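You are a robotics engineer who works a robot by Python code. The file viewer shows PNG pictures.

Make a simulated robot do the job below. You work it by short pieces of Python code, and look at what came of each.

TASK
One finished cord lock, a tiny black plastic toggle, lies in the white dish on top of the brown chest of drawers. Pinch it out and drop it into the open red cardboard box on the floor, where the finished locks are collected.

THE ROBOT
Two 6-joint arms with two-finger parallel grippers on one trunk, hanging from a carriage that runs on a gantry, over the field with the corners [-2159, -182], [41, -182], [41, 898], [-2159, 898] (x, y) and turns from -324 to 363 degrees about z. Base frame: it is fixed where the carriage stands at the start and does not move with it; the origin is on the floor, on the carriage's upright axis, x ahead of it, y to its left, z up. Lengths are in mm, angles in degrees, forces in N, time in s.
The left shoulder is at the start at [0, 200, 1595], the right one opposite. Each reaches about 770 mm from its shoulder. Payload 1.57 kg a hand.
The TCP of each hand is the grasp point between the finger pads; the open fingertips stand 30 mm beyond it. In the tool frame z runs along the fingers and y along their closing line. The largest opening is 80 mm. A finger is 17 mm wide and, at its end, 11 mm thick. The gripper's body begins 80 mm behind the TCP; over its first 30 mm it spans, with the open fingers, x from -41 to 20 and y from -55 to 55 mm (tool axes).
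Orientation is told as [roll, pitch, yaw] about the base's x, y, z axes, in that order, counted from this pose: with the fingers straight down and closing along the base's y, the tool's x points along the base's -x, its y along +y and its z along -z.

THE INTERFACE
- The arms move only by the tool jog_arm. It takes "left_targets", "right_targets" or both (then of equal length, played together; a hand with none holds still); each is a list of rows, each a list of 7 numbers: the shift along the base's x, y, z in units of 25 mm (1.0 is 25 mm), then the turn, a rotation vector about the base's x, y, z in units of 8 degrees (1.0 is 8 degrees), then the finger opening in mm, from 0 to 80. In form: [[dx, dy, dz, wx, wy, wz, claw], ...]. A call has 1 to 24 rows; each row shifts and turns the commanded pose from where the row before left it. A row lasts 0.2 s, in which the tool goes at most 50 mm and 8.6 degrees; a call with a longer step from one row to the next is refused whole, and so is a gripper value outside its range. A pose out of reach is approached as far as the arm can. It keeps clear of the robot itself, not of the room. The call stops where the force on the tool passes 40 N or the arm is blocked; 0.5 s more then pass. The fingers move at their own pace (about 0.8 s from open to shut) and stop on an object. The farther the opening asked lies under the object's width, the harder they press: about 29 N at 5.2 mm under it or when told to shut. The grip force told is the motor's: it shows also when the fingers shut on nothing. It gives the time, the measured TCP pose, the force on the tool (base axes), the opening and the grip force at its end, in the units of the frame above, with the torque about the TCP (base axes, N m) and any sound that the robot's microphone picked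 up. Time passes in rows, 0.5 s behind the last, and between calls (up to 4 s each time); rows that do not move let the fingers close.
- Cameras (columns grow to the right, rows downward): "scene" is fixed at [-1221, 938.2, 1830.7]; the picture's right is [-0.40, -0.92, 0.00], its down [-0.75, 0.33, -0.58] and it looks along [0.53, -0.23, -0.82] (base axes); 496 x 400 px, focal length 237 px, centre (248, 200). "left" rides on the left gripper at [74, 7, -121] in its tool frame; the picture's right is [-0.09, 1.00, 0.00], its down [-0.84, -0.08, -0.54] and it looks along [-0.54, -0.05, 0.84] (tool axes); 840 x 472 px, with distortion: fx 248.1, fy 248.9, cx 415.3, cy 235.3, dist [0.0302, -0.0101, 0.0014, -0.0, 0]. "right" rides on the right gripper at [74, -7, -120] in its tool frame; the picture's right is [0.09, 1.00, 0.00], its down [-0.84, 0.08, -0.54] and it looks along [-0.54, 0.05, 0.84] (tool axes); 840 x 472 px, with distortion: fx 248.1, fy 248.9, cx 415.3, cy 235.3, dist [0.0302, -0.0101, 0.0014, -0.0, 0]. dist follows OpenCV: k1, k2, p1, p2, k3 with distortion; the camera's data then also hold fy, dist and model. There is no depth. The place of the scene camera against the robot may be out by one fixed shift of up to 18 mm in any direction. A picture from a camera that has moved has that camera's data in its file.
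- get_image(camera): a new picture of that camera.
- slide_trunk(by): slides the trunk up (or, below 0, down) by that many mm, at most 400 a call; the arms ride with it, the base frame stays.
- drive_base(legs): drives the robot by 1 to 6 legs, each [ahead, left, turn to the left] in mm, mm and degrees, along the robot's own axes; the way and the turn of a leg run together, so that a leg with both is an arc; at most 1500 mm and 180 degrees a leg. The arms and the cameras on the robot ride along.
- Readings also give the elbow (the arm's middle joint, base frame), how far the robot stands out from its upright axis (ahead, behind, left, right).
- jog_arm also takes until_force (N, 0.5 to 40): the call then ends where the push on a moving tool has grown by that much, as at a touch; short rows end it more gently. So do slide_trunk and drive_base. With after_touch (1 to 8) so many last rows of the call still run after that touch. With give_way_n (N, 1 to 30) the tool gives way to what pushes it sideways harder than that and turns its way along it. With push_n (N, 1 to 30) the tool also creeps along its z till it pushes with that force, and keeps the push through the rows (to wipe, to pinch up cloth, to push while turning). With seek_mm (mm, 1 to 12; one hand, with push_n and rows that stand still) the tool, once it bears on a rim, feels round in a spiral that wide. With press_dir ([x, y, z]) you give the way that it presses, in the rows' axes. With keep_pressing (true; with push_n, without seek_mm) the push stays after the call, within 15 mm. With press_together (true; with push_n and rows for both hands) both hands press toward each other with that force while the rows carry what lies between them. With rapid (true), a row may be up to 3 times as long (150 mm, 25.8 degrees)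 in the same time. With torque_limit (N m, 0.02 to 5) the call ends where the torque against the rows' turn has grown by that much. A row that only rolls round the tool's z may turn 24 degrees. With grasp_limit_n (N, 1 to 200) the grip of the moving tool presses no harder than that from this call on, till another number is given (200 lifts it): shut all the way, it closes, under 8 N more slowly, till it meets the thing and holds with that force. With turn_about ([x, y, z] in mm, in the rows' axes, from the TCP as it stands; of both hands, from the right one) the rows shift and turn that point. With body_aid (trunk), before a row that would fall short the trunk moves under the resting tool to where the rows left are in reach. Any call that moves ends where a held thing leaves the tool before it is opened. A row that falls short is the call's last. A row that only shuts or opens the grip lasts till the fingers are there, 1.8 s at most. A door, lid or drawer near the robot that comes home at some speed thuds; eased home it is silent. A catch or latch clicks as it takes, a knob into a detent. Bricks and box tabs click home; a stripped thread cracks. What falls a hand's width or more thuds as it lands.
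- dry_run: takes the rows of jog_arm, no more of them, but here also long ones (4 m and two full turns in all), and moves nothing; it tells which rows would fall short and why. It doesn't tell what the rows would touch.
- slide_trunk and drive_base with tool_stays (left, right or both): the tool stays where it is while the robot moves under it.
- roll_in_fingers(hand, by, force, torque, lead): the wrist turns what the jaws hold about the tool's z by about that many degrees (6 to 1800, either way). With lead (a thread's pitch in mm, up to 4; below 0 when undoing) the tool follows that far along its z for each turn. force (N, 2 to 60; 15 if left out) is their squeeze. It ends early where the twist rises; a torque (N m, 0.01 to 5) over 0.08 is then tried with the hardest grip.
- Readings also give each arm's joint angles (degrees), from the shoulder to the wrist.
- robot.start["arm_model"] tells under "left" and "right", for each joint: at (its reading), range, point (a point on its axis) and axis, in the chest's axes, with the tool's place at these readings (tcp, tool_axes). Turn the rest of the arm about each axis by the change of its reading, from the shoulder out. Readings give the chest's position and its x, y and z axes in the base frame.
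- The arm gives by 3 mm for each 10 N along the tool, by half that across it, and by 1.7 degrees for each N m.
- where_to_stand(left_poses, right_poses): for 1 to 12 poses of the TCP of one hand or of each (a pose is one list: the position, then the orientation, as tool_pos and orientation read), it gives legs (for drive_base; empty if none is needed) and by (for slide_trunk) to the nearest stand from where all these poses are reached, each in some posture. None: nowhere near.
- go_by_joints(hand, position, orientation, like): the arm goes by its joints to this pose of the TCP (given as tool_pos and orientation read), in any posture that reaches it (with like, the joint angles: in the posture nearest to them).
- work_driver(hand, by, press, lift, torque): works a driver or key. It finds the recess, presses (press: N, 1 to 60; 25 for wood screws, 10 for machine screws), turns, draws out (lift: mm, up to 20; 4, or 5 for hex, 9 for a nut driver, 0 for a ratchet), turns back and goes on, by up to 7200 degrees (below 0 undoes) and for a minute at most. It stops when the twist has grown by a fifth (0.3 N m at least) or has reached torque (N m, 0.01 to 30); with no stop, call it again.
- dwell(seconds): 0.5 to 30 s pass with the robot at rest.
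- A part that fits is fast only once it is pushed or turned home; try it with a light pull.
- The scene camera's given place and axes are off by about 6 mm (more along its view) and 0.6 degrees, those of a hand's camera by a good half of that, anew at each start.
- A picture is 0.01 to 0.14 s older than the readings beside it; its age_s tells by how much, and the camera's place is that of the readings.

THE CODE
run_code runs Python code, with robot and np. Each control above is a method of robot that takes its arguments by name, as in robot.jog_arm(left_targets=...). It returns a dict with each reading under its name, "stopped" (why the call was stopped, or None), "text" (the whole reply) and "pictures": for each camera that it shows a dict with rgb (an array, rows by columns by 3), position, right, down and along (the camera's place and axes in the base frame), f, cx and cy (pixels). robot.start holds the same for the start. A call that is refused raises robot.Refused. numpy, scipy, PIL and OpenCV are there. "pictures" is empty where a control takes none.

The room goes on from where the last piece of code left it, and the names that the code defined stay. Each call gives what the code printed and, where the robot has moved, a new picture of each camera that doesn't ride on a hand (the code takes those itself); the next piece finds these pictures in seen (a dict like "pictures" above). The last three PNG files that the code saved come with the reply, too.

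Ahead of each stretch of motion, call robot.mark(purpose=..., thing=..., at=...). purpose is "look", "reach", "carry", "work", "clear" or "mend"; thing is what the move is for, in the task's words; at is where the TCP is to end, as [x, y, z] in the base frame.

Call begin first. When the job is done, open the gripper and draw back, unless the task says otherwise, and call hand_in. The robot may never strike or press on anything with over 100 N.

Request:
begin()

```text
The code runs in /workdir/runs/start0.
clock: 0.0
left_tool_pos: [228.9, 199.2, 966.4]
left_orientation: [0.1, -28.5, 0.0]
left_force: [-0.1, 0.9, -0.6]
left_wrist_torque: [-0.01, -0.02, 0.0]
left_opening: 79.8
left_grip_force: 0.1
left_joint angles: [0.0, -20.2, 0.0, 83.2, 0.0, -34.4, 0.0]
left_elbow: [-74.1, 198.3, 1301.1]
right_tool_pos: [273.7, 31.4, 965.5]
right_orientation: [0.0, 0.0, 0.1]
right_force: [0.1, 0.5, -0.7]
right_wrist_torque: [0.01, 0.0, 0.0]
right_opening: 79.9
right_grip_force: 0.0
right_joint angles: [-40.4, 31.1, 0.0, 23.9, 0.0, -55.0, 40.4]
right_elbow: [139.8, -82.9, 1354.5]
trunk travel left (down, up): [-595.0, 41.0]
robot x, y, heading: [1.3, -1.9, -0.2]
stands out: [324.0, 133.0, 263.0, 289.0]
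chest position: [-0.8, -1.0, 1594.3]
chest axes: [[1.0, 0.0, 0.0], [0.0, 1.0, 0.0], [0.0, 0.0, 1.0]]
at 0 s; pictures: scene
```

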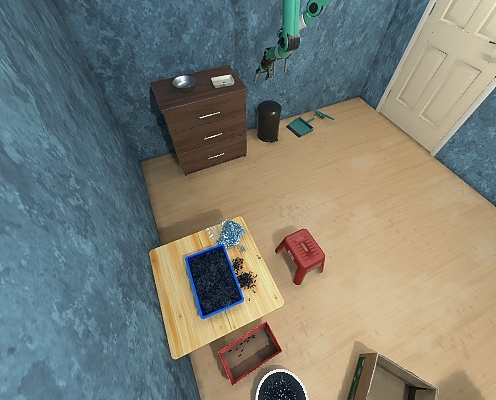

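```python
from PIL import Image
import cv2, json
print(robot.start.keys())
print(robot.start['arm_model'])
def save(p,name,scale=1,crop=None):
    a=p['rgb'] if isinstance(p,dict) else p
    im=Image.fromarray(np.asarray(a).astype(np.uint8))
    if crop: im=im.crop(crop)
    if scale!=1: im=im.resize((int(im.width*scale),int(im.height*scale)),Image.LANCZOS)
    im.save(name)
P={}
for c in ['scene','left','right']:
    r=robot.get_image(camera=c)
    P[c]=r['pictures'][c]
    print(c,{k:v for k,v in P[c].items() if k!='rgb'})
save(P['scene'],'s.png',3)
save(P['left'],'l.png',1.5)
save(P['right'],'r.png',1.5)
```

```text
dict_keys(['stopped', 'text', 'clock', 'left_tool_pos', 'left_orientation', 'left_force', 'left_wrist_torque', 'left_opening', 'left_grip_force', 'left_joint angles', 'left_elbow', 'right_tool_pos', 'right_orientation', 'right_force', 'right_wrist_torque', 'right_opening', 'right_grip_force', 'right_joint angles', 'right_elbow', 'trunk travel left (down, up)', 'robot x, y, heading', 'stands out', 'chest position', 'chest axes', 'pictures', 'arm_model'])
{'left': {'at': [-0.01, -20.19, 0.0, 83.25, 0.0, -34.41, 0.0], 'range': [[-107.0, 107.0], [-66.0, 124.0], [0.0, 0.0], [2.0, 147.0], [-164.0, 164.0], [-55.0, 115.0], [-172.0, 172.0]], 'point': [[0.0, 199.6, 95.2], [0.0, 199.6, 0.0], [-31.4, 199.6, -85.3], [-73.2, 199.6, -295.8], [-21.3, 199.6, -359.7], [121.3, 199.5, -432.1], [154.8, 199.5, -493.6]], 'axis': [[0.0, 0.0, 1.0], [-0.0002, -1.0, 0.0], [0.0, 0.0, 0.0], [-0.0002, -1.0, 0.0], [-0.8914, 0.0002, 0.4532], [-0.0002, -1.0, 0.0], [-0.4793, 0.0001, 0.8776]], 'slides': [False, False, False, False, False, False, False], 'tcp': [229.1, 199.5, -629.6], 'tool_axes': [[-0.8776, 0.0002, -0.4793], [0.0002, 1.0, 0.0], [0.4793, -0.0001, -0.8776]]}, 'right': {'at':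 [-40.36, 31.08, 0.0, 23.92, 0.0, -55.0, 40.36], 'range': [[-107.0, 107.0], [-66.0, 124.0], [0.0, 0.0], [2.0, 147.0], [-164.0, 164.0], [-55.0, 115.0], [-172.0, 172.0]], 'point': [[0.0, -199.6, 95.2], [0.0, -199.6, 0.0], [35.7, -169.2, -77.8], [141.0, -79.8, -242.1], [173.3, -52.3, -312.7], [273.1, 32.6, -404.4], [273.1, 32.6, -474.4]], 'axis': [[0.0, 0.0, -1.0], [0.6477, -0.7619, 0.0], [0.0, 0.0, 0.0], [0.6477, -0.7619, 0.0], [0.6242, 0.5306, -0.5735], [0.6477, -0.7619, 0.0], [0.0001, 0.0, -1.0]], 'slides': [False, False, False, False, False, False, False], 'tcp': [273.1, 32.6, -629.4], 'tool_axes': [[-1.0, -0.0001, -0.0001], [-0.0001, 1.0, 0.0], [0.0001, 0.0, -1.0]]}}
scene {'position': array([-1221. ,   938.2,  1830.7]), 'right': array([-0.4027, -0.9153,  0.    ]), 'down': array([-0.7484,  0.3293, -0.5758]), 'along': array([ 0.527 , -0.2319, -0.8176]), 'f': 236.6, 'cx': 248.0, 'cy': 200.0, 'age_s': 0.03}
left {'position': array([ 107. ,  205.4, 1035.6]), 'right': array([0.0809, 0.9956, 0.0456]), 'down': array([ 0.4746, -0.0787,  0.8767]), 'along': array([ 0.8765, -0.0492, -0.4789]), 'f': 248.1, 'cx': 415.3, 'cy': 235.3, 'fy': 248.9, 'dist': array([ 0.0302, -0.0101,  0.0014, -0.    ,  0.    ]), 'model': 'radial', 'age_s': 0.021}
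right {'position': array([ 198.4,   26.7, 1086.6]), 'right': array([-0.092 ,  0.9957, -0.0013]), 'down': array([0.8368, 0.078 , 0.542 ]), 'along': array([ 0.5398,  0.0488, -0.8403]), 'f': 248.1, 'cx': 415.3, 'cy': 235.3, 'fy': 248.9, 'dist': array([ 0.0302, -0.0101,  0.0014, -0.    ,  0.    ]), 'model': 'radial', 'age_s': 0.045}
at 0 s; pictures: s.png, l.png, r.png
```

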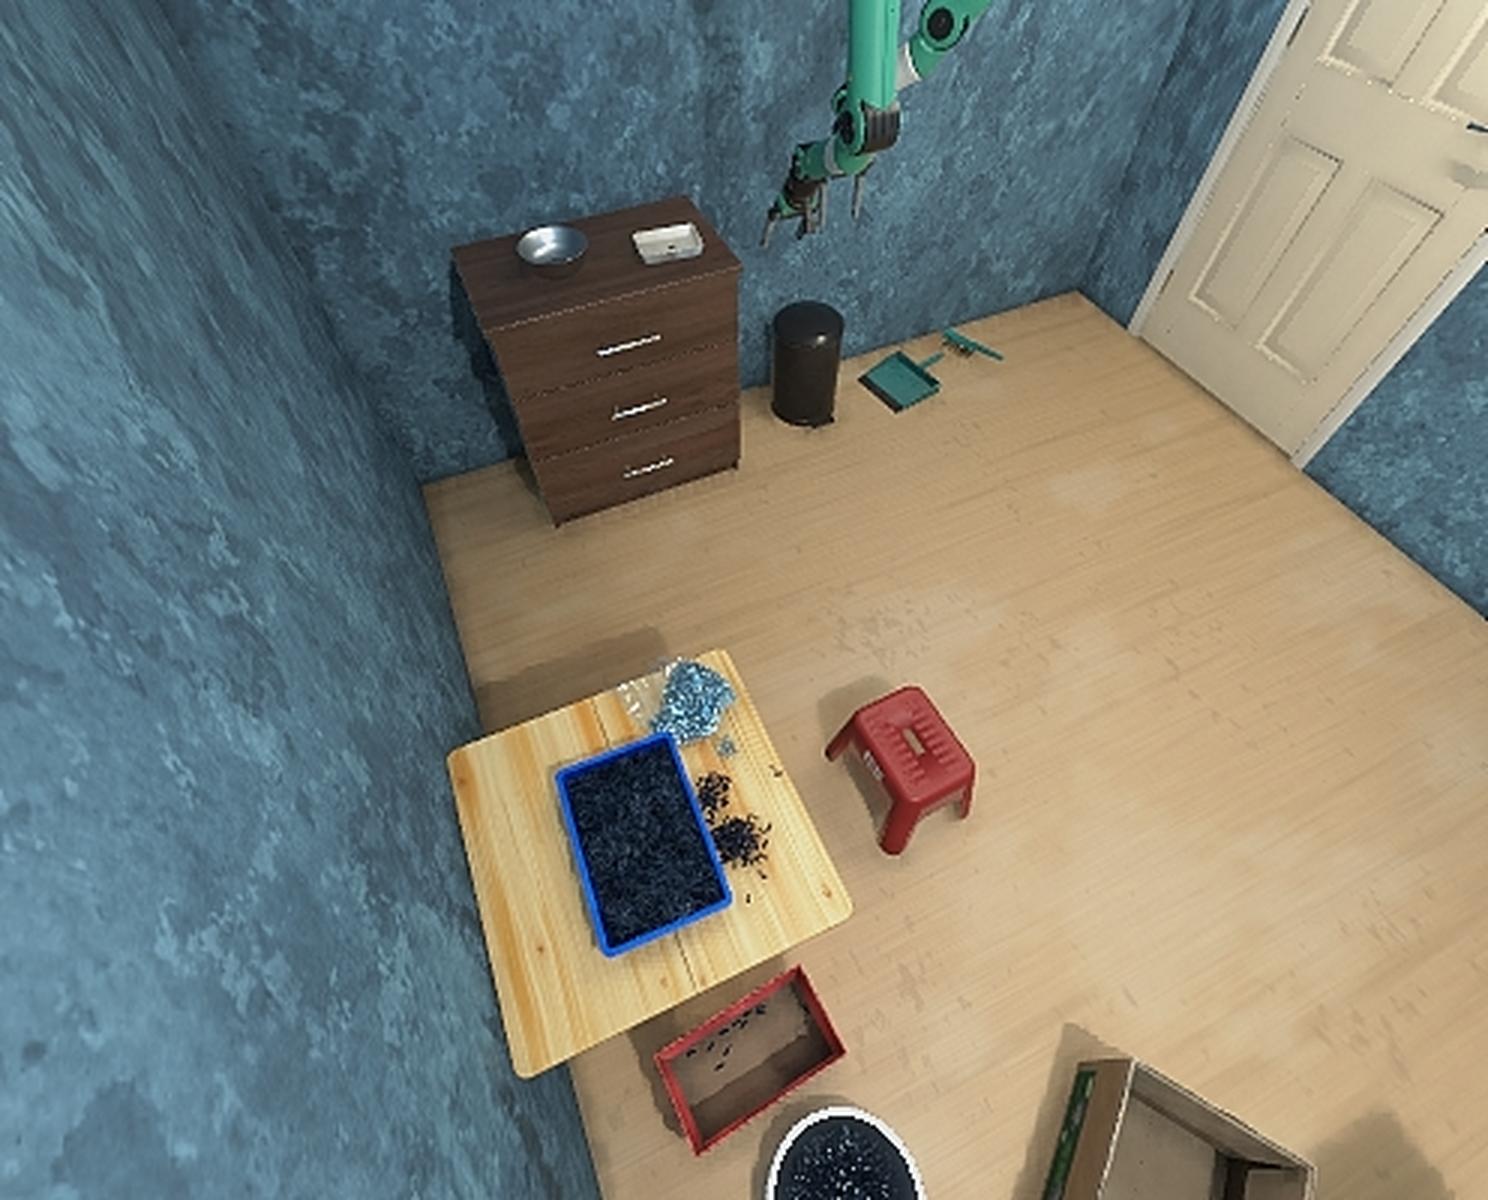

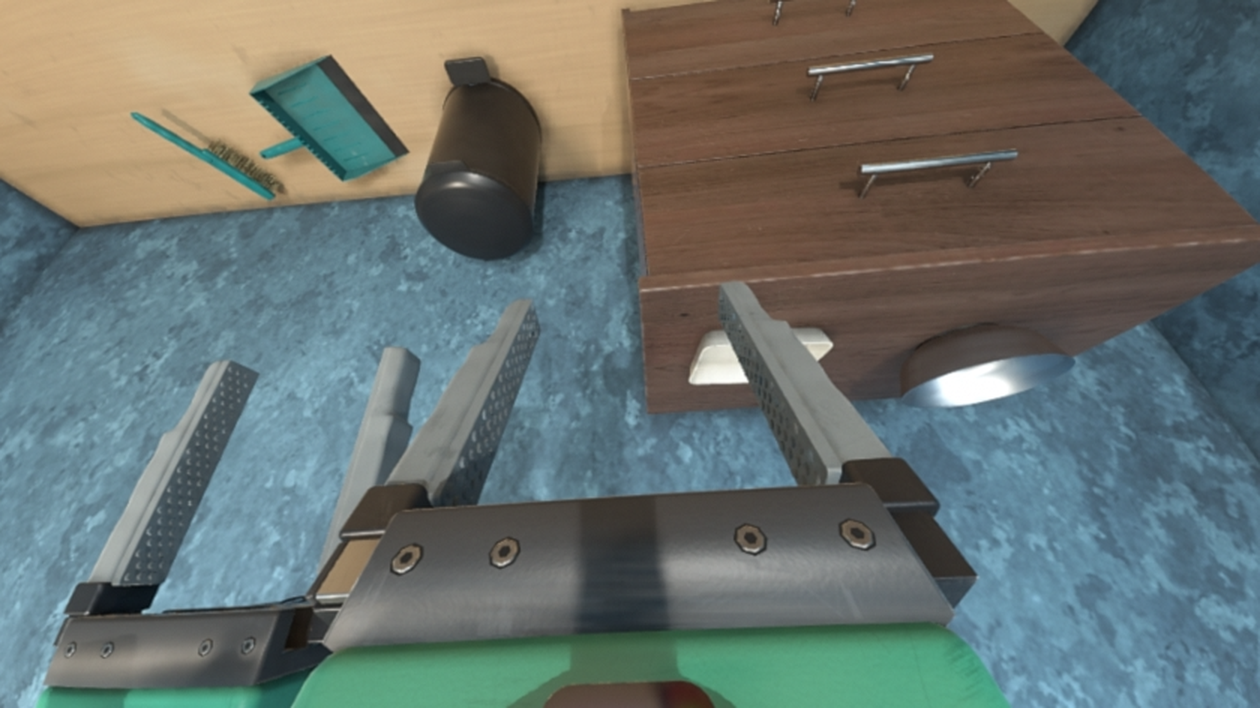

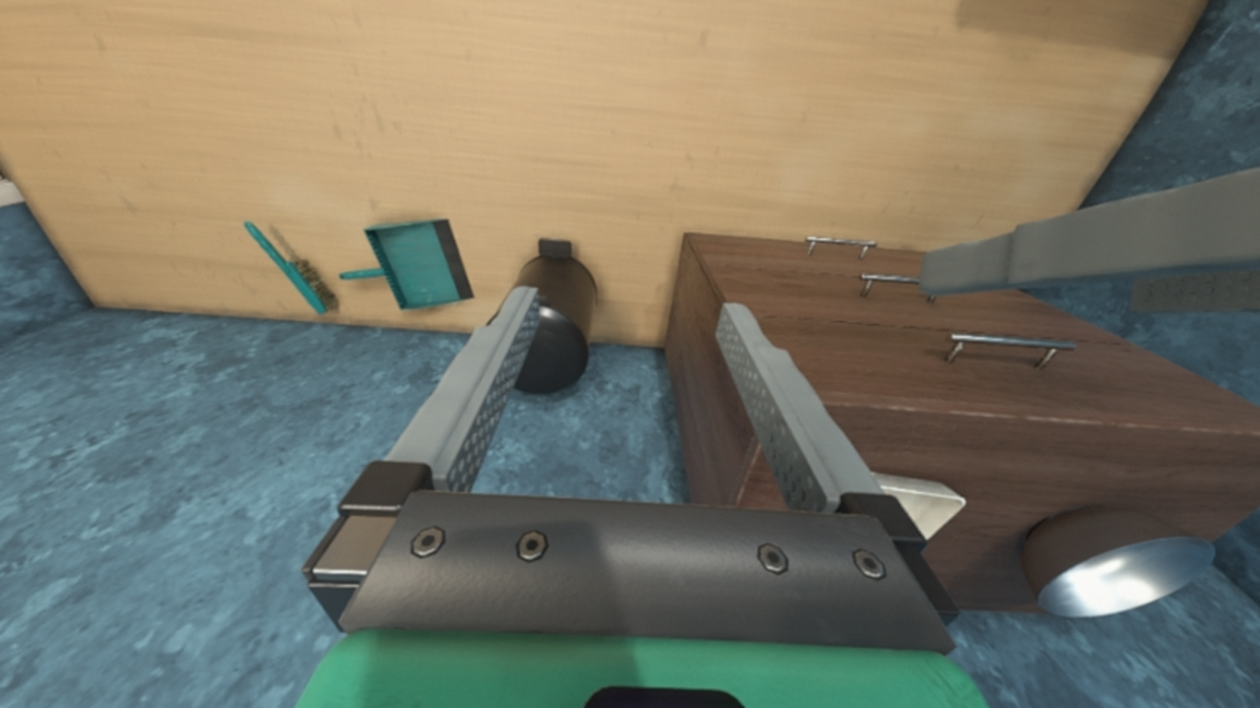

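```python
def ray(p,u,v):
    if 'dist' in p:
        K=np.array([[p['f'],0,p['cx']],[0,p['fy'],p['cy']],[0,0,1.]])
        x,y=cv2.undistortPoints(np.array([[[u,v]]],float),K,np.array(p['dist'],float))[0,0]
    else:
        x=(u-p['cx'])/p['f']; y=(v-p['cy'])/p['f']
    d=x*np.array(p['right'])+y*np.array(p['down'])+np.array(p['along'])
    return np.array(p['position'],float),d/np.linalg.norm(d)
def onz(p,u,v,z):
    o,d=ray(p,u,v); return o+d*(z-o[2])/d[2]
def tri(obs):
    A=np.zeros((3,3));b=np.zeros(3);R=[]
    for p,u,v in obs:
        o,d=ray(p,u,v);M=np.eye(3)-np.outer(d,d);A+=M;b+=M@o;R.append((o,M))
    X=np.linalg.solve(A,b)
    return X.round(1),[round(float(np.linalg.norm(M@(X-o))),1) for o,M in R]
def proj(p,X):
    q=np.array(X,float)-p['position']
    c=np.array([q@p['right'],q@p['down'],q@p['along']])
    if 'dist' in p:
        K=np.array([[p['f'],0,p['cx']],[0,p['fy'],p['cy']],[0,0,1.]])
        return cv2.projectPoints(c[None],np.zeros(3),np.zeros(3),K,np.array(p['dist'],float))[0][0,0]
    return np.array([p['cx']+p['f']*c[0]/c[2],p['cy']+p['f']*c[1]/c[2]])
S,L,R=P['scene'],P['left'],P['right']
print('front corner',tri([(S,742/3,268/3),(L,641/1.5,290/1.5)]))
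print('back corner',tri([(S,689/3,197/3),(L,648/1.5,412/1.5)]))
print('foot',tri([(S,738/3,469/3),(L,623/1.5,10/1.5),(R,684/1.5,234/1.5)]))
print('bowl',tri([(S,551/3,245/3),(L,988/1.5,380/1.5),(R,1125/1.5,577/1.5)]))
save(S,'s.png',12,(195,60,255,105))
save(S,'s2.png',8,(200,305,320,400))
save(L,'l.png',6,(420,170,600,290))
```

```text
front corner (array([433.5, 212.3, 789.7]), [7.2, 7.2])
back corner (array([856.8, 205.6, 782.2]), [11.1, 11.1])
foot (array([462. , 221.1,  38.5]), [1.1, 5.1, 4.2])
bowl (array([616.3, 669.1, 851.9]), [14.3, 8.5, 6.1])
at 0 s; pictures: s.png, s2.png, l.png
```

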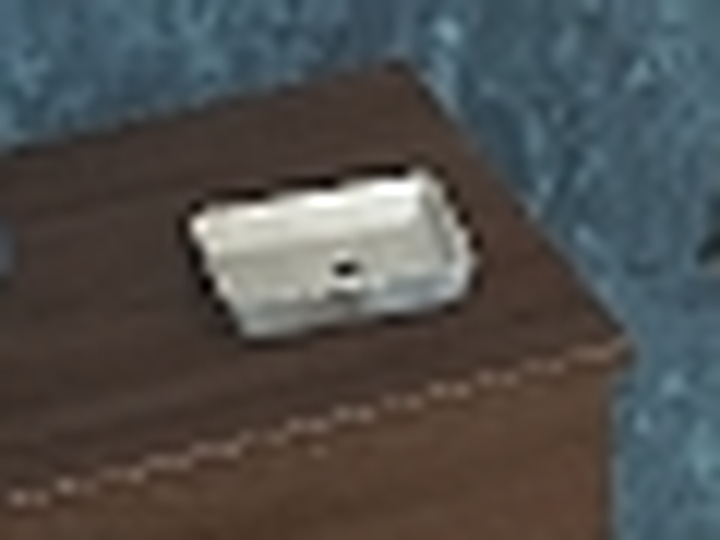

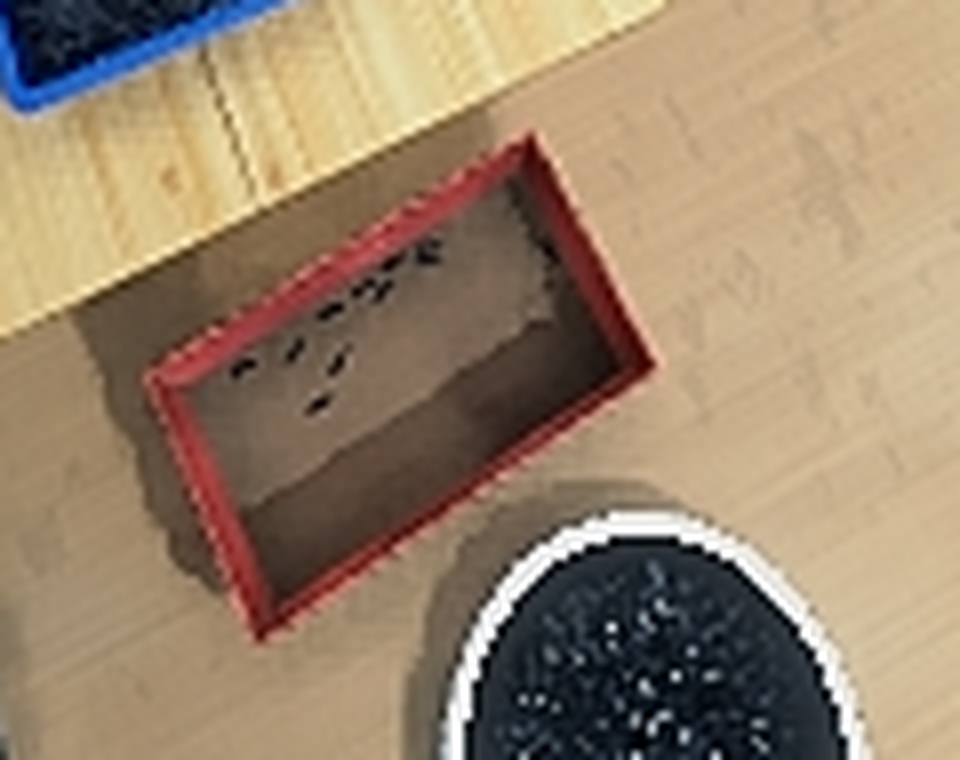

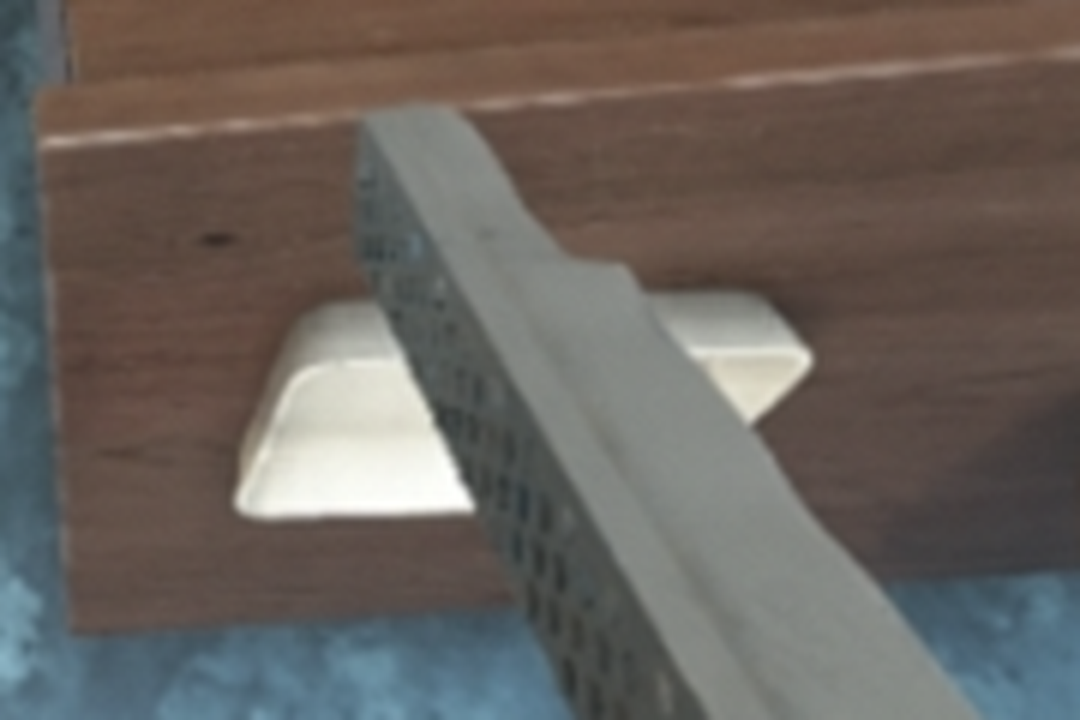

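```python
def sc(u,v,s,x0,y0): return (x0+(u+.5)/s-.5,y0+(v+.5)/s-.5)
s1=lambda u,v: sc(u,v,12,195,60); l1=lambda u,v: sc(u,v,6,420,170); s2=lambda u,v: sc(u,v,8,200,305)
print('dish far right',tri([(S,*s1(428,172)),(L,*l1(236,515))]))
print('dish near right',tri([(S,*s1(475,268)),(L,*l1(300,365))]))
print('dish near left',tri([(S,*s1(238,312)),(L,*l1(815,352)),(R,966/1.5,499/1.5)]))
print('LR', tri([(L,*l1(815,352)),(R,966/1.5,499/1.5)]))
print('handle',tri([(L,861/1.5,169/1.5),(R,952/1.5,338/1.5)]),tri([(L,1017/1.5,154/1.5),(R,1075/1.5,345/1.5)]))
print('lock',onz(S,*s1(346,268),797))
for z in (0,100,130):
    print(z,[onz(S,*s2(*q),z).round() for q in [(530,132),(658,362),(260,640),(146,378)]])
print('table',[onz(S,q[0]/3,q[1]/3,400).round() for q in [(447,755),(725,648),(855,912),(522,1080)]])
print(robot.where_to_stand(left_poses=[[590,350,830,0,0,0],[590,350,930,0,0,0]])['text'])
print(robot.where_to_stand(left_poses=[[590,350,830,0,-20,0],[590,350,930,0,-20,0]])['text'])
```

```text
dish far right (array([659.1, 273. , 811.9]), [13.3, 13.3])
dish near right (array([534.2, 286.1, 812.4]), [10.1, 10.1])
dish near left (array([538.8, 449.5, 815.2]), [11.4, 6.8, 5.4])
LR (array([528.9, 442.9, 814.9]), [1.4, 1.4])
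handle (array([404.3, 468.9, 664.8]), [2.6, 2.6]) (array([398.5, 625. , 670.9]), [0.1, 0.1])
lock [616.90900512 351.19143162 797.        ]
0 [array([-1034.,   720.,     0.]), array([-1228.,   699.,     0.]), array([-1264.,  1063.,     0.]), array([-1070.,  1087.,     0.])]
100 [array([-1044.,   732.,   100.]), array([-1227.,   712.,   100.]), array([-1262.,  1057.,   100.]), array([-1078.,  1078.,   100.])]
130 [array([-1047.,   736.,   130.]), array([-1227.,   716.,   130.]), array([-1261.,  1055.,   130.]), array([-1080.,  1076.,   130.])]
table [array([-414., 1276.,  400.]), array([-407.,  629.,  400.]), array([-1041.,   630.,   400.]), array([-1047.,  1267.,   400.])]
legs: None
by: None
legs: [[41.2, 675.0, 0.0], [0.0, 0.0, -90.0]]
by: -300.0
at 0 s; pictures: scene
```

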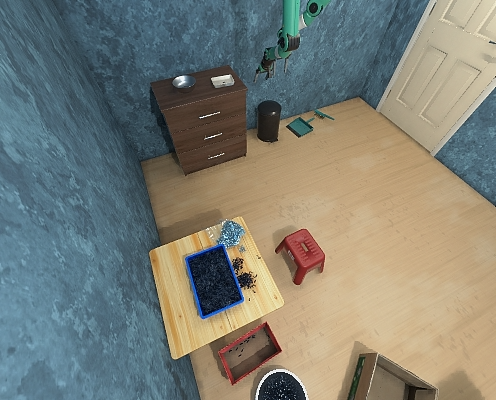

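```python
from scipy.spatial.transform import Rotation as Ro
def Rof(o): return Ro.from_euler('xyz',o,degrees=True)
def row(p0,o0,p1,o1,g):
    w=(Rof(o1)*Rof(o0).inv()).as_rotvec(degrees=True)
    return [*((np.array(p1,float)-p0)/25),*(w/8),g]
st=robot.start
p0=np.array(st['left_tool_pos']);o0=st['left_orientation']
for r_,z in [(360,965),(360,990),(360,940),(360,920),(360,1010),(340,965),(380,965),(390,990),(300,925)]:
    a=np.radians(80)
    rows=[row(p0,o0,[r_*np.cos(a),199+r_*np.sin(a),z],[0,0,0],30)]
    print(r_,z,robot.dry_run(left_targets=rows)['text'])
print('wall',onz(S,424/3,487/3,0),onz(S,605/3,1199/3,0))
for z in (200,300,400):
    print('bucket',[onz(S,q[0]/3,q[1]/3,z).round() for q in [(840,1105),(790,1130),(767,1190),(900,1140),(928,1198)]])
print('stool',onz(S,915/3,745/3,250))
print('carton',[onz(S,q[0]/3,q[1]/3,300).round() for q in [(1080,1063),(1135,1058),(1315,1168)]])
```

```text
360 965 left hand would fall short: row 1 (row 1: joint 5 at its end (1 is at the shoulder); short by 270.0 mm and 20.0 degrees; another posture of the arm reaches the last pose; with body_aid the robot looks for a place from which the rows are in reach)
360 990 left hand would fall short: row 1 (row 1: joint 5 at its end (1 is at the shoulder); short by 281.0 mm and 21.0 degrees; another posture of the arm reaches the last pose; with body_aid the robot looks for a place from which the rows are in reach)
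360 940 left hand would fall short: row 1 (row 1: joint 5 at its end (1 is at the shoulder); short by 258.0 mm and 19.0 degrees; the last pose is in reach with the trunk moved by -50.0 mm; with body_aid the robot looks for a place from which the rows are in reach)
360 920 left hand would fall short: row 1 (row 1: joint 5 at its end (1 is at the shoulder); short by 244.0 mm and 17.0 degrees; the last pose is in reach with the trunk moved by -50.0 mm; with body_aid the robot looks for a place from which the rows are in reach)
360 1010 left hand would fall short: row 1 (row 1: joint 5 at its end (1 is at the shoulder); short by 289.0 mm and 21.0 degrees; no clear posture reaches the last pose from here; it does with the tool turned by [21.0, 21.0, 0.0] degrees about the base axes; with body_aid the robot looks for a place from which the rows are in reach)
340 965 left hand would fall short: row 1 (row 1: joint 5 at its end (1 is at the shoulder); short by 256.0 mm and 20.0 degrees; another posture of the arm reaches the last pose; with body_aid the robot looks for a place from which the rows are in reach)
380 965 left hand would fall short: row 1 (row 1: joint 5 at its end (1 is at the shoulder); short by 284.0 mm and 20.0 degrees; no clear posture reaches the last pose from here; with body_aid the robot looks for a place from which the rows are in reach)
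390 990 left hand would fall short: row 1 (row 1: joint 5 at its end (1 is at the shoulder); short by 302.0 mm and 21.0 degrees; no clear posture reaches the last pose from here; it does with the tool turned by [30.0, 0.0, 0.0] degrees about the base axes; with body_aid the robot looks for a place from which the rows are in reach)
300 925 left hand would fall short: row 1 (row 1: joint 5 at its end (1 is at the shoulder); short by 205.0 mm and 17.0 degrees; another posture of the arm reaches the last pose; with body_aid the robot looks for a place from which the rows are in reach)
wall [ 8.66329589e+02  1.26180829e+03 -2.27373675e-13] [-1257.11334042  1254.53285415     0.        ]
bucket [array([-1301.,   777.,   200.]), array([-1297.,   879.,   200.]), array([-1357.,   954.,   200.]), array([-1391.,   701.,   200.]), array([-1481.,   698.,   200.])]
bucket [array([-1296.,   787.,   300.]), array([-1292.,   883.,   300.]), array([-1349.,   953.,   300.]), array([-1381.,   716.,   300.]), array([-1465.,   713.,   300.])]
bucket [array([-1291.,   797.,   400.]), array([-1287.,   886.,   400.]), array([-1340.,   952.,   400.]), array([-1370.,   730.,   400.]), array([-1449.,   728.,   400.])]
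stool [-752.65287038  287.24890244  250.        ]
carton [array([-1416.,   360.,   300.]), array([-1450.,   264.,   300.]), array([-1695.,    94.,   300.])]
at 0 s; pictures: scene
```

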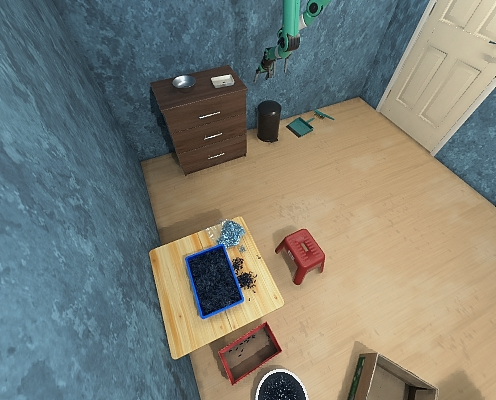

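```python
from scipy.optimize import least_squares
AM=robot.start['arm_model']
def fk_ch(q,hand='left',pts=False):
    m=AM[hand];Rm=np.eye(3);t=np.zeros(3);PT=[]
    for i in range(7):
        a=np.array(m['axis'][i]);p=np.array(m['point'][i]);PT.append(Rm@p+t)
        if np.linalg.norm(a)<.5: continue
        Ri=Ro.from_rotvec(a/np.linalg.norm(a)*np.radians(q[i]-m['at'][i])).as_matrix()
        t=t+Rm@(p-Ri@p);Rm=Rm@Ri
    pos=Rm@np.array(m['tcp'])+t;T=Rm@np.array(m['tool_axes']).T
    return (pos,T,PT) if pts else (pos,T)
T0=np.diag([-1.,1,-1])
def fk(q,cp,hd,hand='left'):
    C=Ro.from_euler('z',hd,degrees=True).as_matrix();p,T=fk_ch(q,hand)
    return C@p+np.array(cp),Ro.from_matrix(C@T@T0)
print(fk(st['left_joint angles'],st['chest position'],0)[0],fk(st['left_joint angles'],st['chest position'],0)[1].as_euler('xyz',degrees=True))
def rows_from(poses,p0,R0,gs):
    rows=[];p=np.array(p0,float);Rr=R0
    for (pp,RR),g in zip(poses,gs):
        rows.append([*((pp-p)/25),*((RR*Rr.inv()).as_rotvec(degrees=True)/8),float(g)]);p=pp;Rr=RR
    return [[float(x) for x in r] for r in rows]
def mx(rows):
    a=np.array(rows);return (np.linalg.norm(a[:,:3],axis=1).max()*25).round(1),(np.linalg.norm(a[:,3:6],axis=1).max()*8).round(1)
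q0=np.array(st['left_joint angles'])
for q1 in ([85,31,0,24,0,-54,85],[85,31,0,24,0,-54,-85],[85,10,0,60,0,-52,-85]):
    q1=np.array(q1,float)
    poses=[fk(q0+(q1-q0)*s,st['chest position'],0) for s in np.linspace(0,1,17)]
    rows=rows_from(poses[1:],*poses[0],[30]*16)
    print(poses[-1][0].round(),poses[-1][1].as_euler('xyz',degrees=True).round(1),mx(rows),robot.dry_run(left_targets=rows)['text'])
for d in ([0,0,-.2],[0,0,-.4],[0,0,-1],[0,0,-2],[0,0,.4],[0,0,1],[.3,.3,0],[-.3,-.3,0],[-1,-1,0]):
    print(d,robot.dry_run(right_targets=[[*d,0,0,0,80]])['text'])
```

```text
[227.9331563  198.53999484 964.41517712] [ 2.63623665e-04 -2.85910981e+01 -2.25786902e-03]
[ 31. 559. 965.] [-1.0e+00 -1.0e-01  1.7e+02] (np.float64(34.7), np.float64(10.8)) every row is in reach
[ 31. 559. 965.] [ 1.  -0.1 -0. ] (np.float64(34.7), np.float64(3.1)) every row is in reach
[ 31. 562. 976.] [17.9 -1.5 -0.2] (np.float64(34.5), np.float64(2.7)) every row is in reach
[0, 0, -0.2] every row is in reach
[0, 0, -0.4] right hand would fall short: row 1 (row 1: the arm is stretched; short by 7.0 mm and 0.0 degrees; no clear posture reaches the last pose from here; with body_aid the robot looks for a place from which the rows are in reach)
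[0, 0, -1] right hand would fall short: row 1 (row 1: the arm is stretched; short by 22.0 mm and 0.0 degrees; no clear posture reaches the last pose from here; with body_aid the robot looks for a place from which the rows are in reach)
[0, 0, -2] right hand would fall short: row 1 (row 1: the arm is stretched; short by 47.0 mm and 0.0 degrees; the last pose is in reach with the trunk moved by -50.0 mm; with body_aid the robot looks for a place from which the rows are in reach)
[0, 0, 0.4] right hand would fall short: row 1 (row 1: joint 5 at its end (1 is at the shoulder); short by 10.0 mm and 0.0 degrees; no clear posture reaches the last pose from here; it does with the tool turned by [11.0, -11.0, 0.0] degrees about the base axes; with body_aid the robot looks for a place from which the rows are in reach)
[0, 0, 1] right hand would fall short: row 1 (row 1: joint 5 at its end (1 is at the shoulder); short by 24.0 mm and 0.0 degrees; no clear posture reaches the last pose from here; it does with the tool turned by [21.0, -21.0, 0.0] degrees about the base axes; with body_aid the robot looks for a place from which the rows are in reach)
[0.3, 0.3, 0] right hand would fall short: row 1 (row 1: the arm is stretched; short by 7.0 mm and 0.0 degrees; no clear posture reaches the last pose from here; with body_aid the robot looks for a place from which the rows are in reach)
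[-0.3, -0.3, 0] right hand would fall short: row 1 (row 1: joint 5 at its end (1 is at the shoulder); short by 9.0 mm and 0.0 degrees; no clear posture reaches the last pose from here; it does with the tool turned by [11.0, -11.0, 0.0] degrees about the base axes; with body_aid the robot looks for a place from which the rows are in reach)
[-1, -1, 0] right hand would fall short: row 1 (row 1: joint 5 at its end (1 is at the shoulder); short by 34.0 mm and 0.0 degrees; no clear posture reaches the last pose from here; it does with the tool turned by [11.0, -11.0, 0.0] degrees about the base axes; with body_aid the robot looks for a place from which the rows are in reach)
at 0 s; pictures: scene
```

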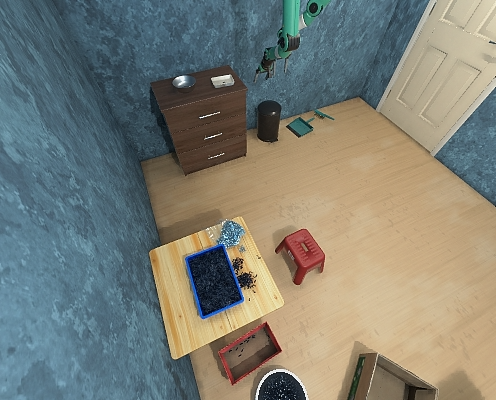

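```python
def arc_leg(cur,goal):
    h=np.radians(cur[2]);th=np.radians(goal[2]-cur[2])
    d=np.array([[np.cos(h),np.sin(h)],[-np.sin(h),np.cos(h)]])@(np.array(goal[:2],float)-cur[:2])
    if abs(th)>1e-4:
        V=np.array([[np.sin(th),-(1-np.cos(th))],[1-np.cos(th),np.sin(th)]])/th
        d=np.linalg.solve(V,d)
    return [float(d[0]),float(d[1]),float(np.degrees(th))]
leg=arc_leg(np.array(st['robot x, y, heading']),[39,380,-86]);print(leg)
robot.mark(purpose='reach',thing='cord lock in the white dish',at=[605,358,825])
r=robot.drive_base(legs=[leg]);print(r['text'])
L1=robot.get_image(camera='left')['pictures']['left'];R1=robot.get_image(camera='right')['pictures']['right']
save(L1,'l.png',1.5);save(R1,'r.png',1.5)
```

```text
[-256.7406345076487, 335.0483338837812, -85.8]
clock: 4.2
left_tool_pos: [251.7, 159.8, 966.0]
left_orientation: [0.0, -28.5, -86.6]
left_force: [-0.4, 0.0, -0.7]
left_wrist_torque: [-0.03, -0.03, 0.02]
left_opening: 79.8
left_grip_force: 0.1
left_joint angles: [0.0, -20.2, 0.0, 83.2, 0.0, -34.4, 0.0]
left_elbow: [236.1, 460.6, 1300.3]
right_tool_pos: [87.8, 105.5, 966.3]
right_orientation: [0.0, 0.0, -86.6]
right_force: [-0.7, 0.3, 0.3]
right_wrist_torque: [-0.01, 0.01, -0.02]
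right_opening: 79.9
right_grip_force: 0.1
right_joint angles: [-40.4, 31.1, 0.0, 23.9, 0.0, -55.0, 40.4]
right_elbow: [-32.4, 231.0, 1355.2]
trunk travel left (down, up): [-595.0, 41.0]
robot x, y, heading: [41.2, 375.4, -86.5]
stands out: [324.0, 133.0, 263.0, 289.0]
chest position: [39.8, 377.0, 1595.2]
chest axes: [[0.0583, -0.9983, -0.0001], [0.9983, 0.0583, 0.0], [0.0, -0.0001, 1.0]]
cut short: leg 1
at 4 s; pictures: scene, l.png, r.png
```

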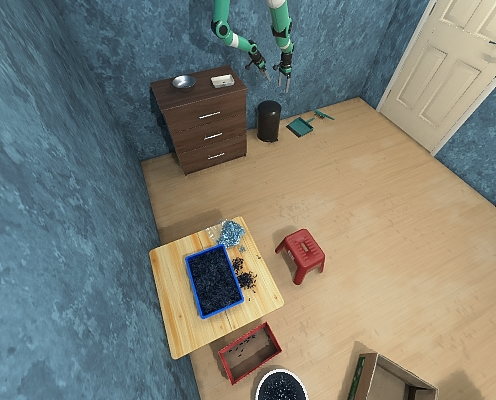

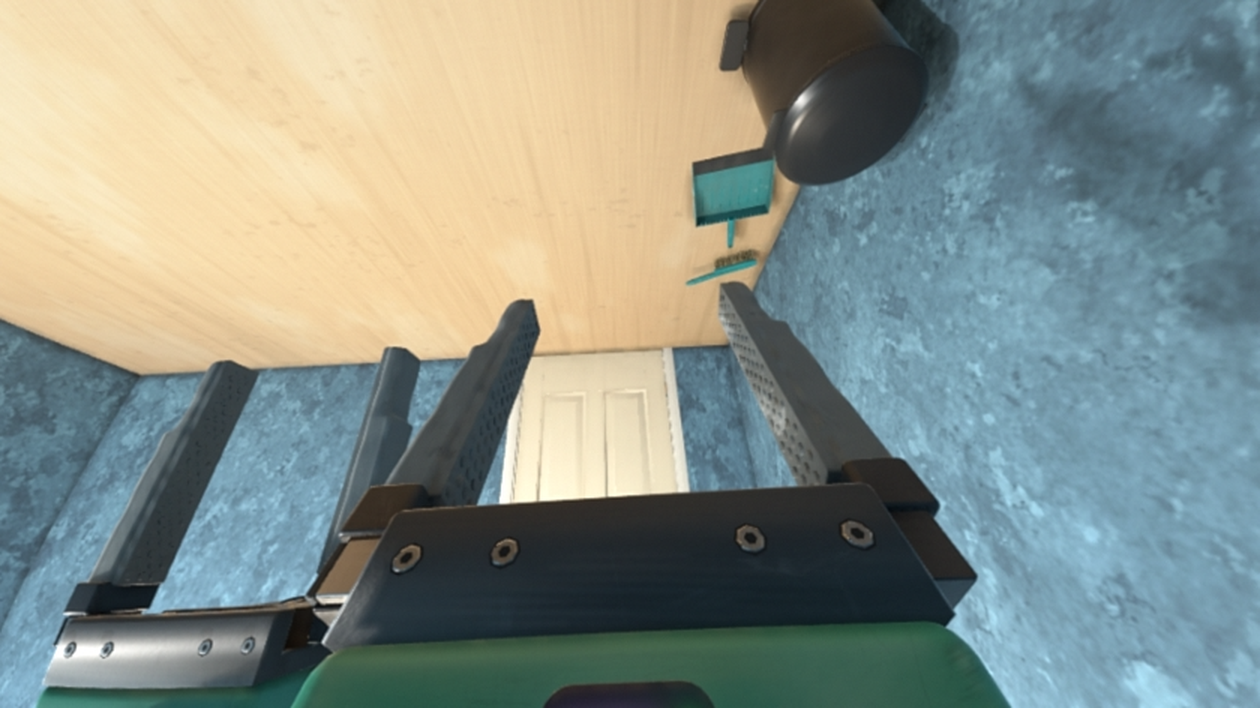

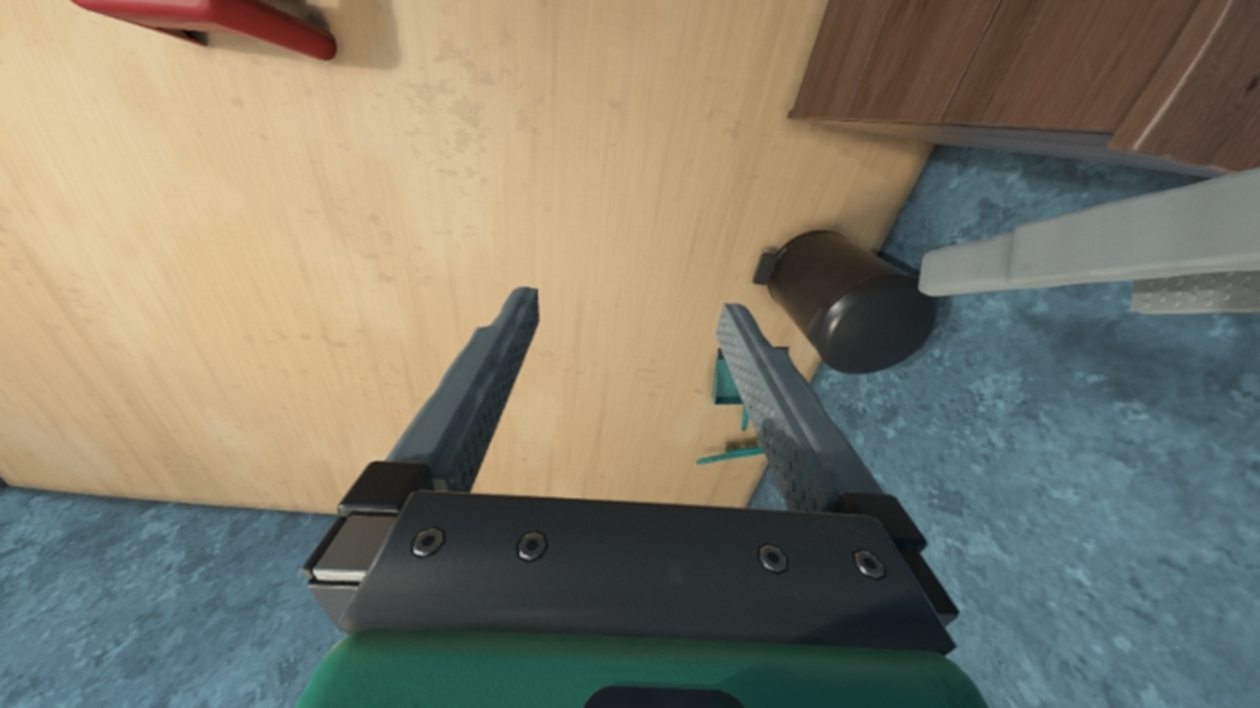

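```python
def head(r):
    a=r['chest axes'][0];return np.degrees(np.arctan2(a[1],a[0]))
def ik_xy(r,xy,o,q6=-54.3,qi=(80,31,24,0,-80)):
    cp=r['chest position'];hd=head(r)
    def mk(x): return np.array([x[0],x[1],0,x[2],x[3],q6,x[4]])
    def f(x):
        p,RR=fk(mk(x),cp,hd);return np.r_[p[:2]-xy,(RR*Rof(o).inv()).as_rotvec(degrees=True)*3]
    s=least_squares(f,qi);return mk(s.x),s.cost
def ease(n,a=.25):
    t=np.linspace(0,1,2001);v=np.minimum(1,np.minimum(t,1-t)/a);s=np.cumsum(v);s/=s[-1]
    return np.interp(np.arange(1,n+1)/n,t,s)
qa=np.array(r['left_joint angles']);qb,c=ik_xy(r,[598,360],[0,0,-90]);print(qb.round(1),c)
poses=[fk(qa+(qb-qa)*s,r['chest position'],head(r)) for s in ease(14)]
rows=rows_from(poses,*fk(qa,r['chest position'],head(r)),np.linspace(76,28,14))
print(poses[-1][0],min(p[0][2] for p in poses),mx(rows))
d=robot.dry_run(left_targets=rows)['text'];print(d)
if 'every row' in d and mx(rows)[0]<50:
    r=robot.jog_arm(left_targets=rows);print(r['text'])
    L2=robot.get_image(camera='left')['pictures']['left']
    save(L2,'l.png',1.5);save(L2,'l2.png',5,(315,60,515,240))
```

```text
[ 82.1  32.    0.   22.4  -0.  -54.3 -85.5] 9.075811045257218e-21
[598.         360.         966.57861102] 928.437383241022 (np.float64(47.4), np.float64(4.1))
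every row is in reach
clock: 7.9
left_tool_pos: [597.3, 359.3, 966.7]
left_orientation: [-0.1, -0.1, -90.0]
left_force: [-0.1, -0.2, -0.4]
left_wrist_torque: [0.01, -0.01, -0.01]
left_opening: 28.5
left_grip_force: 0.0
left_joint angles: [82.1, 33.1, 0.0, 19.9, 0.1, -53.1, -85.6]
left_elbow: [431.1, 372.0, 1359.6]
right_tool_pos: [88.1, 105.5, 966.4]
right_orientation: [0.0, 0.0, -86.7]
right_force: [0.0, 0.1, -1.0]
right_wrist_torque: [0.0, 0.03, -0.01]
right_opening: 79.9
right_grip_force: 0.1
right_joint angles: [-40.4, 31.1, 0.0, 23.9, 0.0, -55.0, 40.3]
right_elbow: [-32.4, 231.0, 1355.2]
left joints allow a turn about the tool's z of: [80.0, -250.0]
trunk travel left (down, up): [-595.0, 41.0]
robot x, y, heading: [41.3, 375.5, -86.5]
stands out: [324.0, 94.0, 600.0, 289.0]
chest position: [40.0, 377.0, 1595.2]
chest axes: [[0.0581, -0.9983, 0.0], [0.9983, 0.0581, 0.0], [0.0, 0.0, 1.0]]
at 8 s; pictures: scene, l.png, l2.png
```

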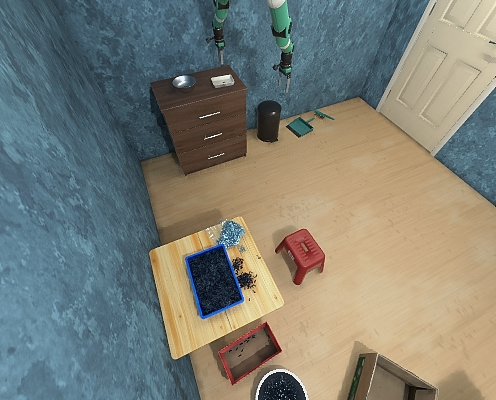

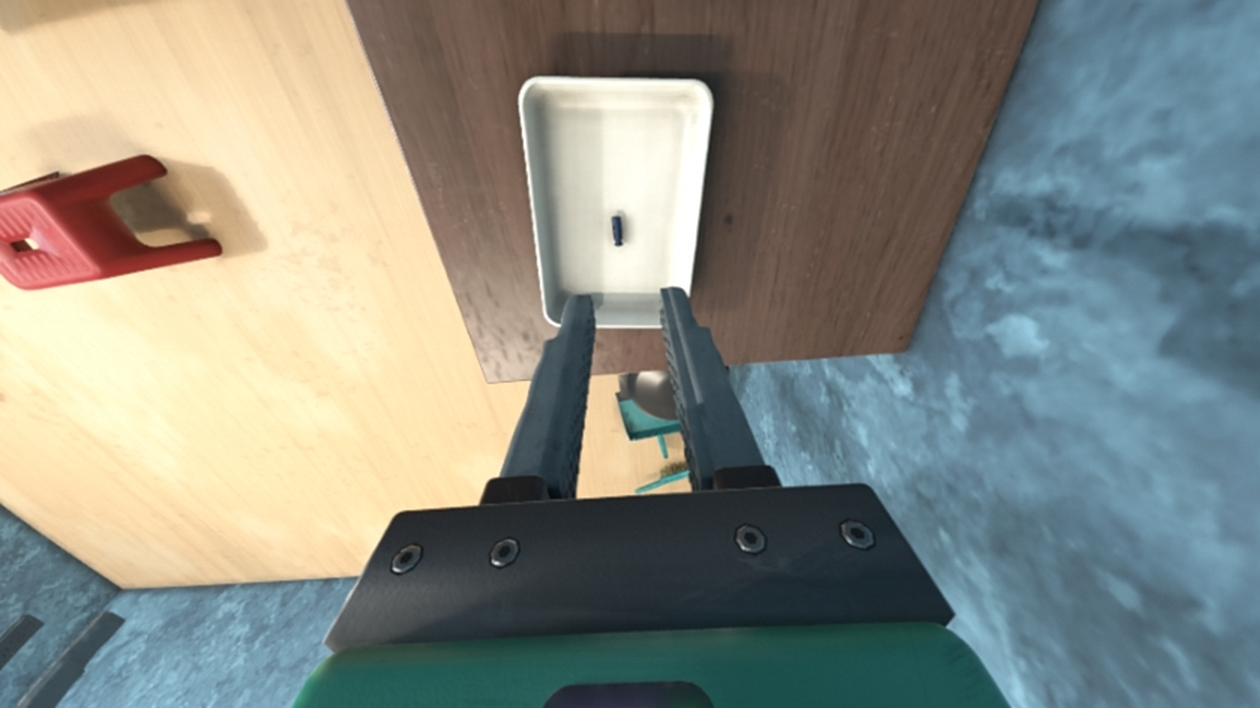

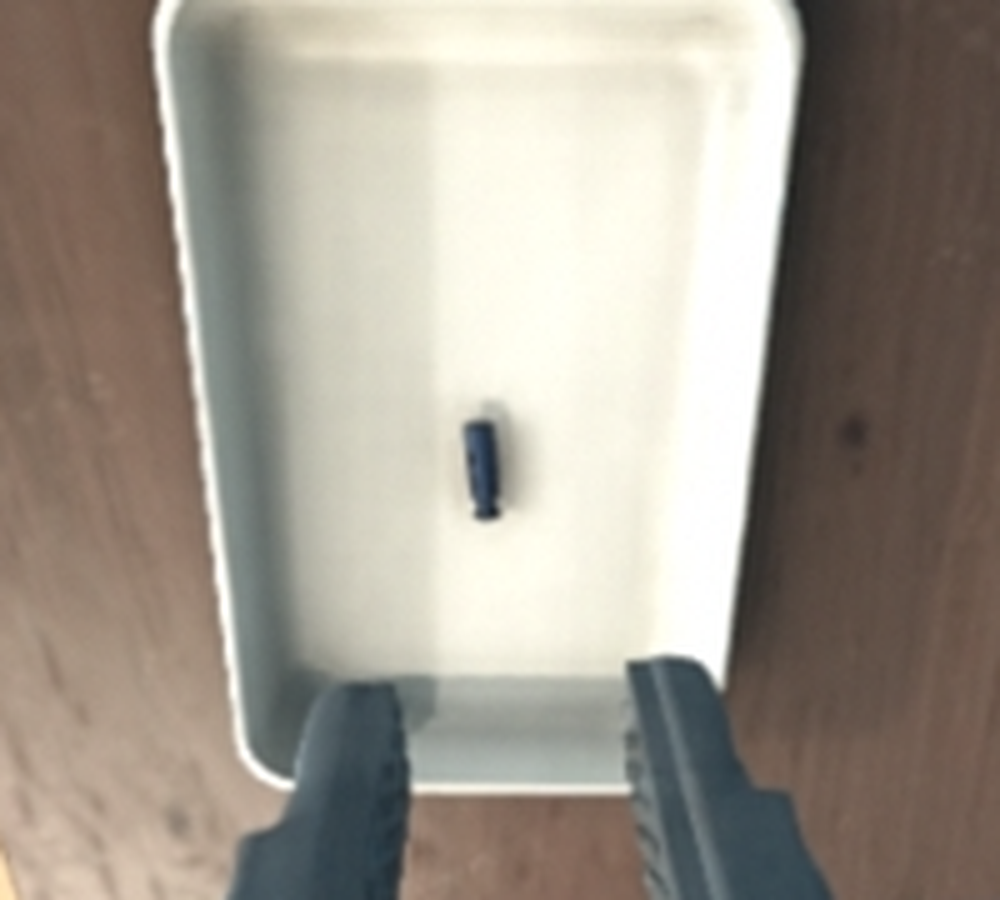

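```python
l2=lambda u,v: sc(u,v,5,315,60)
print('front corner',tri([(L2,487/1.5,383/1.5),(L,*l1(42,145))]))
print('back corner',tri([(L2,908/1.5,351/1.5),(L,*l1(72,635))]))
print('dish',tri([(L2,522/1.5,82/1.5),(L,*l1(812,350))]))
for z in (788,795,802):
    a=onz(L2,*l2(479,421),z);b=onz(L2,*l2(487,520),z);print(z,a.round(1),b.round(1),((a+b)/2).round(1),np.linalg.norm(a-b),np.degrees(np.arctan2(*(b-a)[1::-1])),np.linalg.norm(onz(L2,*l2(465,450),z)-onz(L2,*l2(498,448),z)))
tp=np.array(r['left_tool_pos'])
for s in (-1,1):
    for e in (8.5,-8.5):
        uv=proj(L2,tp+[s*14.25,e,-30]);print(s,e,uv,(uv-[315,60]+.5)*5)
print(L2['position'])
```

```text
front corner (array([439.9, 209. , 776.8]), [0.2, 0.2])
back corner (array([864.7, 207.6, 771.3]), [0.7, 0.7])
dish (array([543.5, 451.1, 804.8]), [0.9, 0.9])
788 [591.2 365.9 788. ] [590.8 343.  788. ] [591.  354.4 788. ] 22.882510741746362 -91.05805712142343 7.737951675088087
795 [591.5 367.4 795. ] [591.1 345.1 795. ] [591.3 356.3 795. ] 22.346082157713415 -91.0580571214235 7.556552941914516
802 [591.8 369.  802. ] [591.4 347.2 802. ] [591.6 358.1 802. ] 21.809653573680578 -91.05805712142356 7.375154208740944
-1 8.5 [393.30582099 196.01113219] [394.02910496 682.55566094]
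-1 -8.5 [396.75681989 218.78235764] [411.28409944 796.41178821]
1 8.5 [436.9730911  192.30701192] [612.36545551 664.03505959]
1 -8.5 [438.071127   215.48220246] [617.85563499 779.91101231]
[ 603.9  432.8 1086.6]
at 8 s; pictures: none, as the robot has not moved
```

```python
robot.mark(purpose='reach',thing='cord lock in the white dish',at=[590,354,810])
r=robot.slide_trunk(by=-128);print(r['text'])
L3=robot.get_image(camera='left')['pictures']['left']
save(L3,'l.png',1.5);save(L3,'l2.png',8,(355,120,475,240))
```

```text
clock: 10.0
left_tool_pos: [597.8, 359.0, 838.8]
left_orientation: [-0.1, -0.1, -90.0]
left_force: [-0.2, 0.0, -0.9]
left_wrist_torque: [0.02, -0.03, -0.01]
left_opening: 28.5
left_grip_force: 0.0
left_joint angles: [82.1, 32.9, 0.0, 20.5, 0.1, -53.5, -85.5]
left_elbow: [430.1, 372.3, 1229.5]
right_tool_pos: [88.4, 105.8, 838.2]
right_orientation: [0.0, 0.0, -86.7]
right_force: [0.6, 0.1, 1.1]
right_wrist_torque: [0.01, 0.0, -0.01]
right_opening: 79.9
right_grip_force: 0.1
right_joint angles: [-40.4, 31.2, 0.0, 23.7, 0.0, -54.9, 40.4]
right_elbow: [-29.7, 231.5, 1224.2]
trunk travel left (down, up): [-467.0, 169.0]
robot x, y, heading: [41.3, 375.5, -86.5]
stands out: [324.0, 94.0, 600.0, 289.0]
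chest position: [39.5, 377.1, 1467.1]
chest axes: [[0.0581, -0.9983, -0.0001], [0.9983, 0.0581, -0.0001], [0.0001, 0.0, 1.0]]
at 10 s; pictures: scene, l.png, l2.png
```

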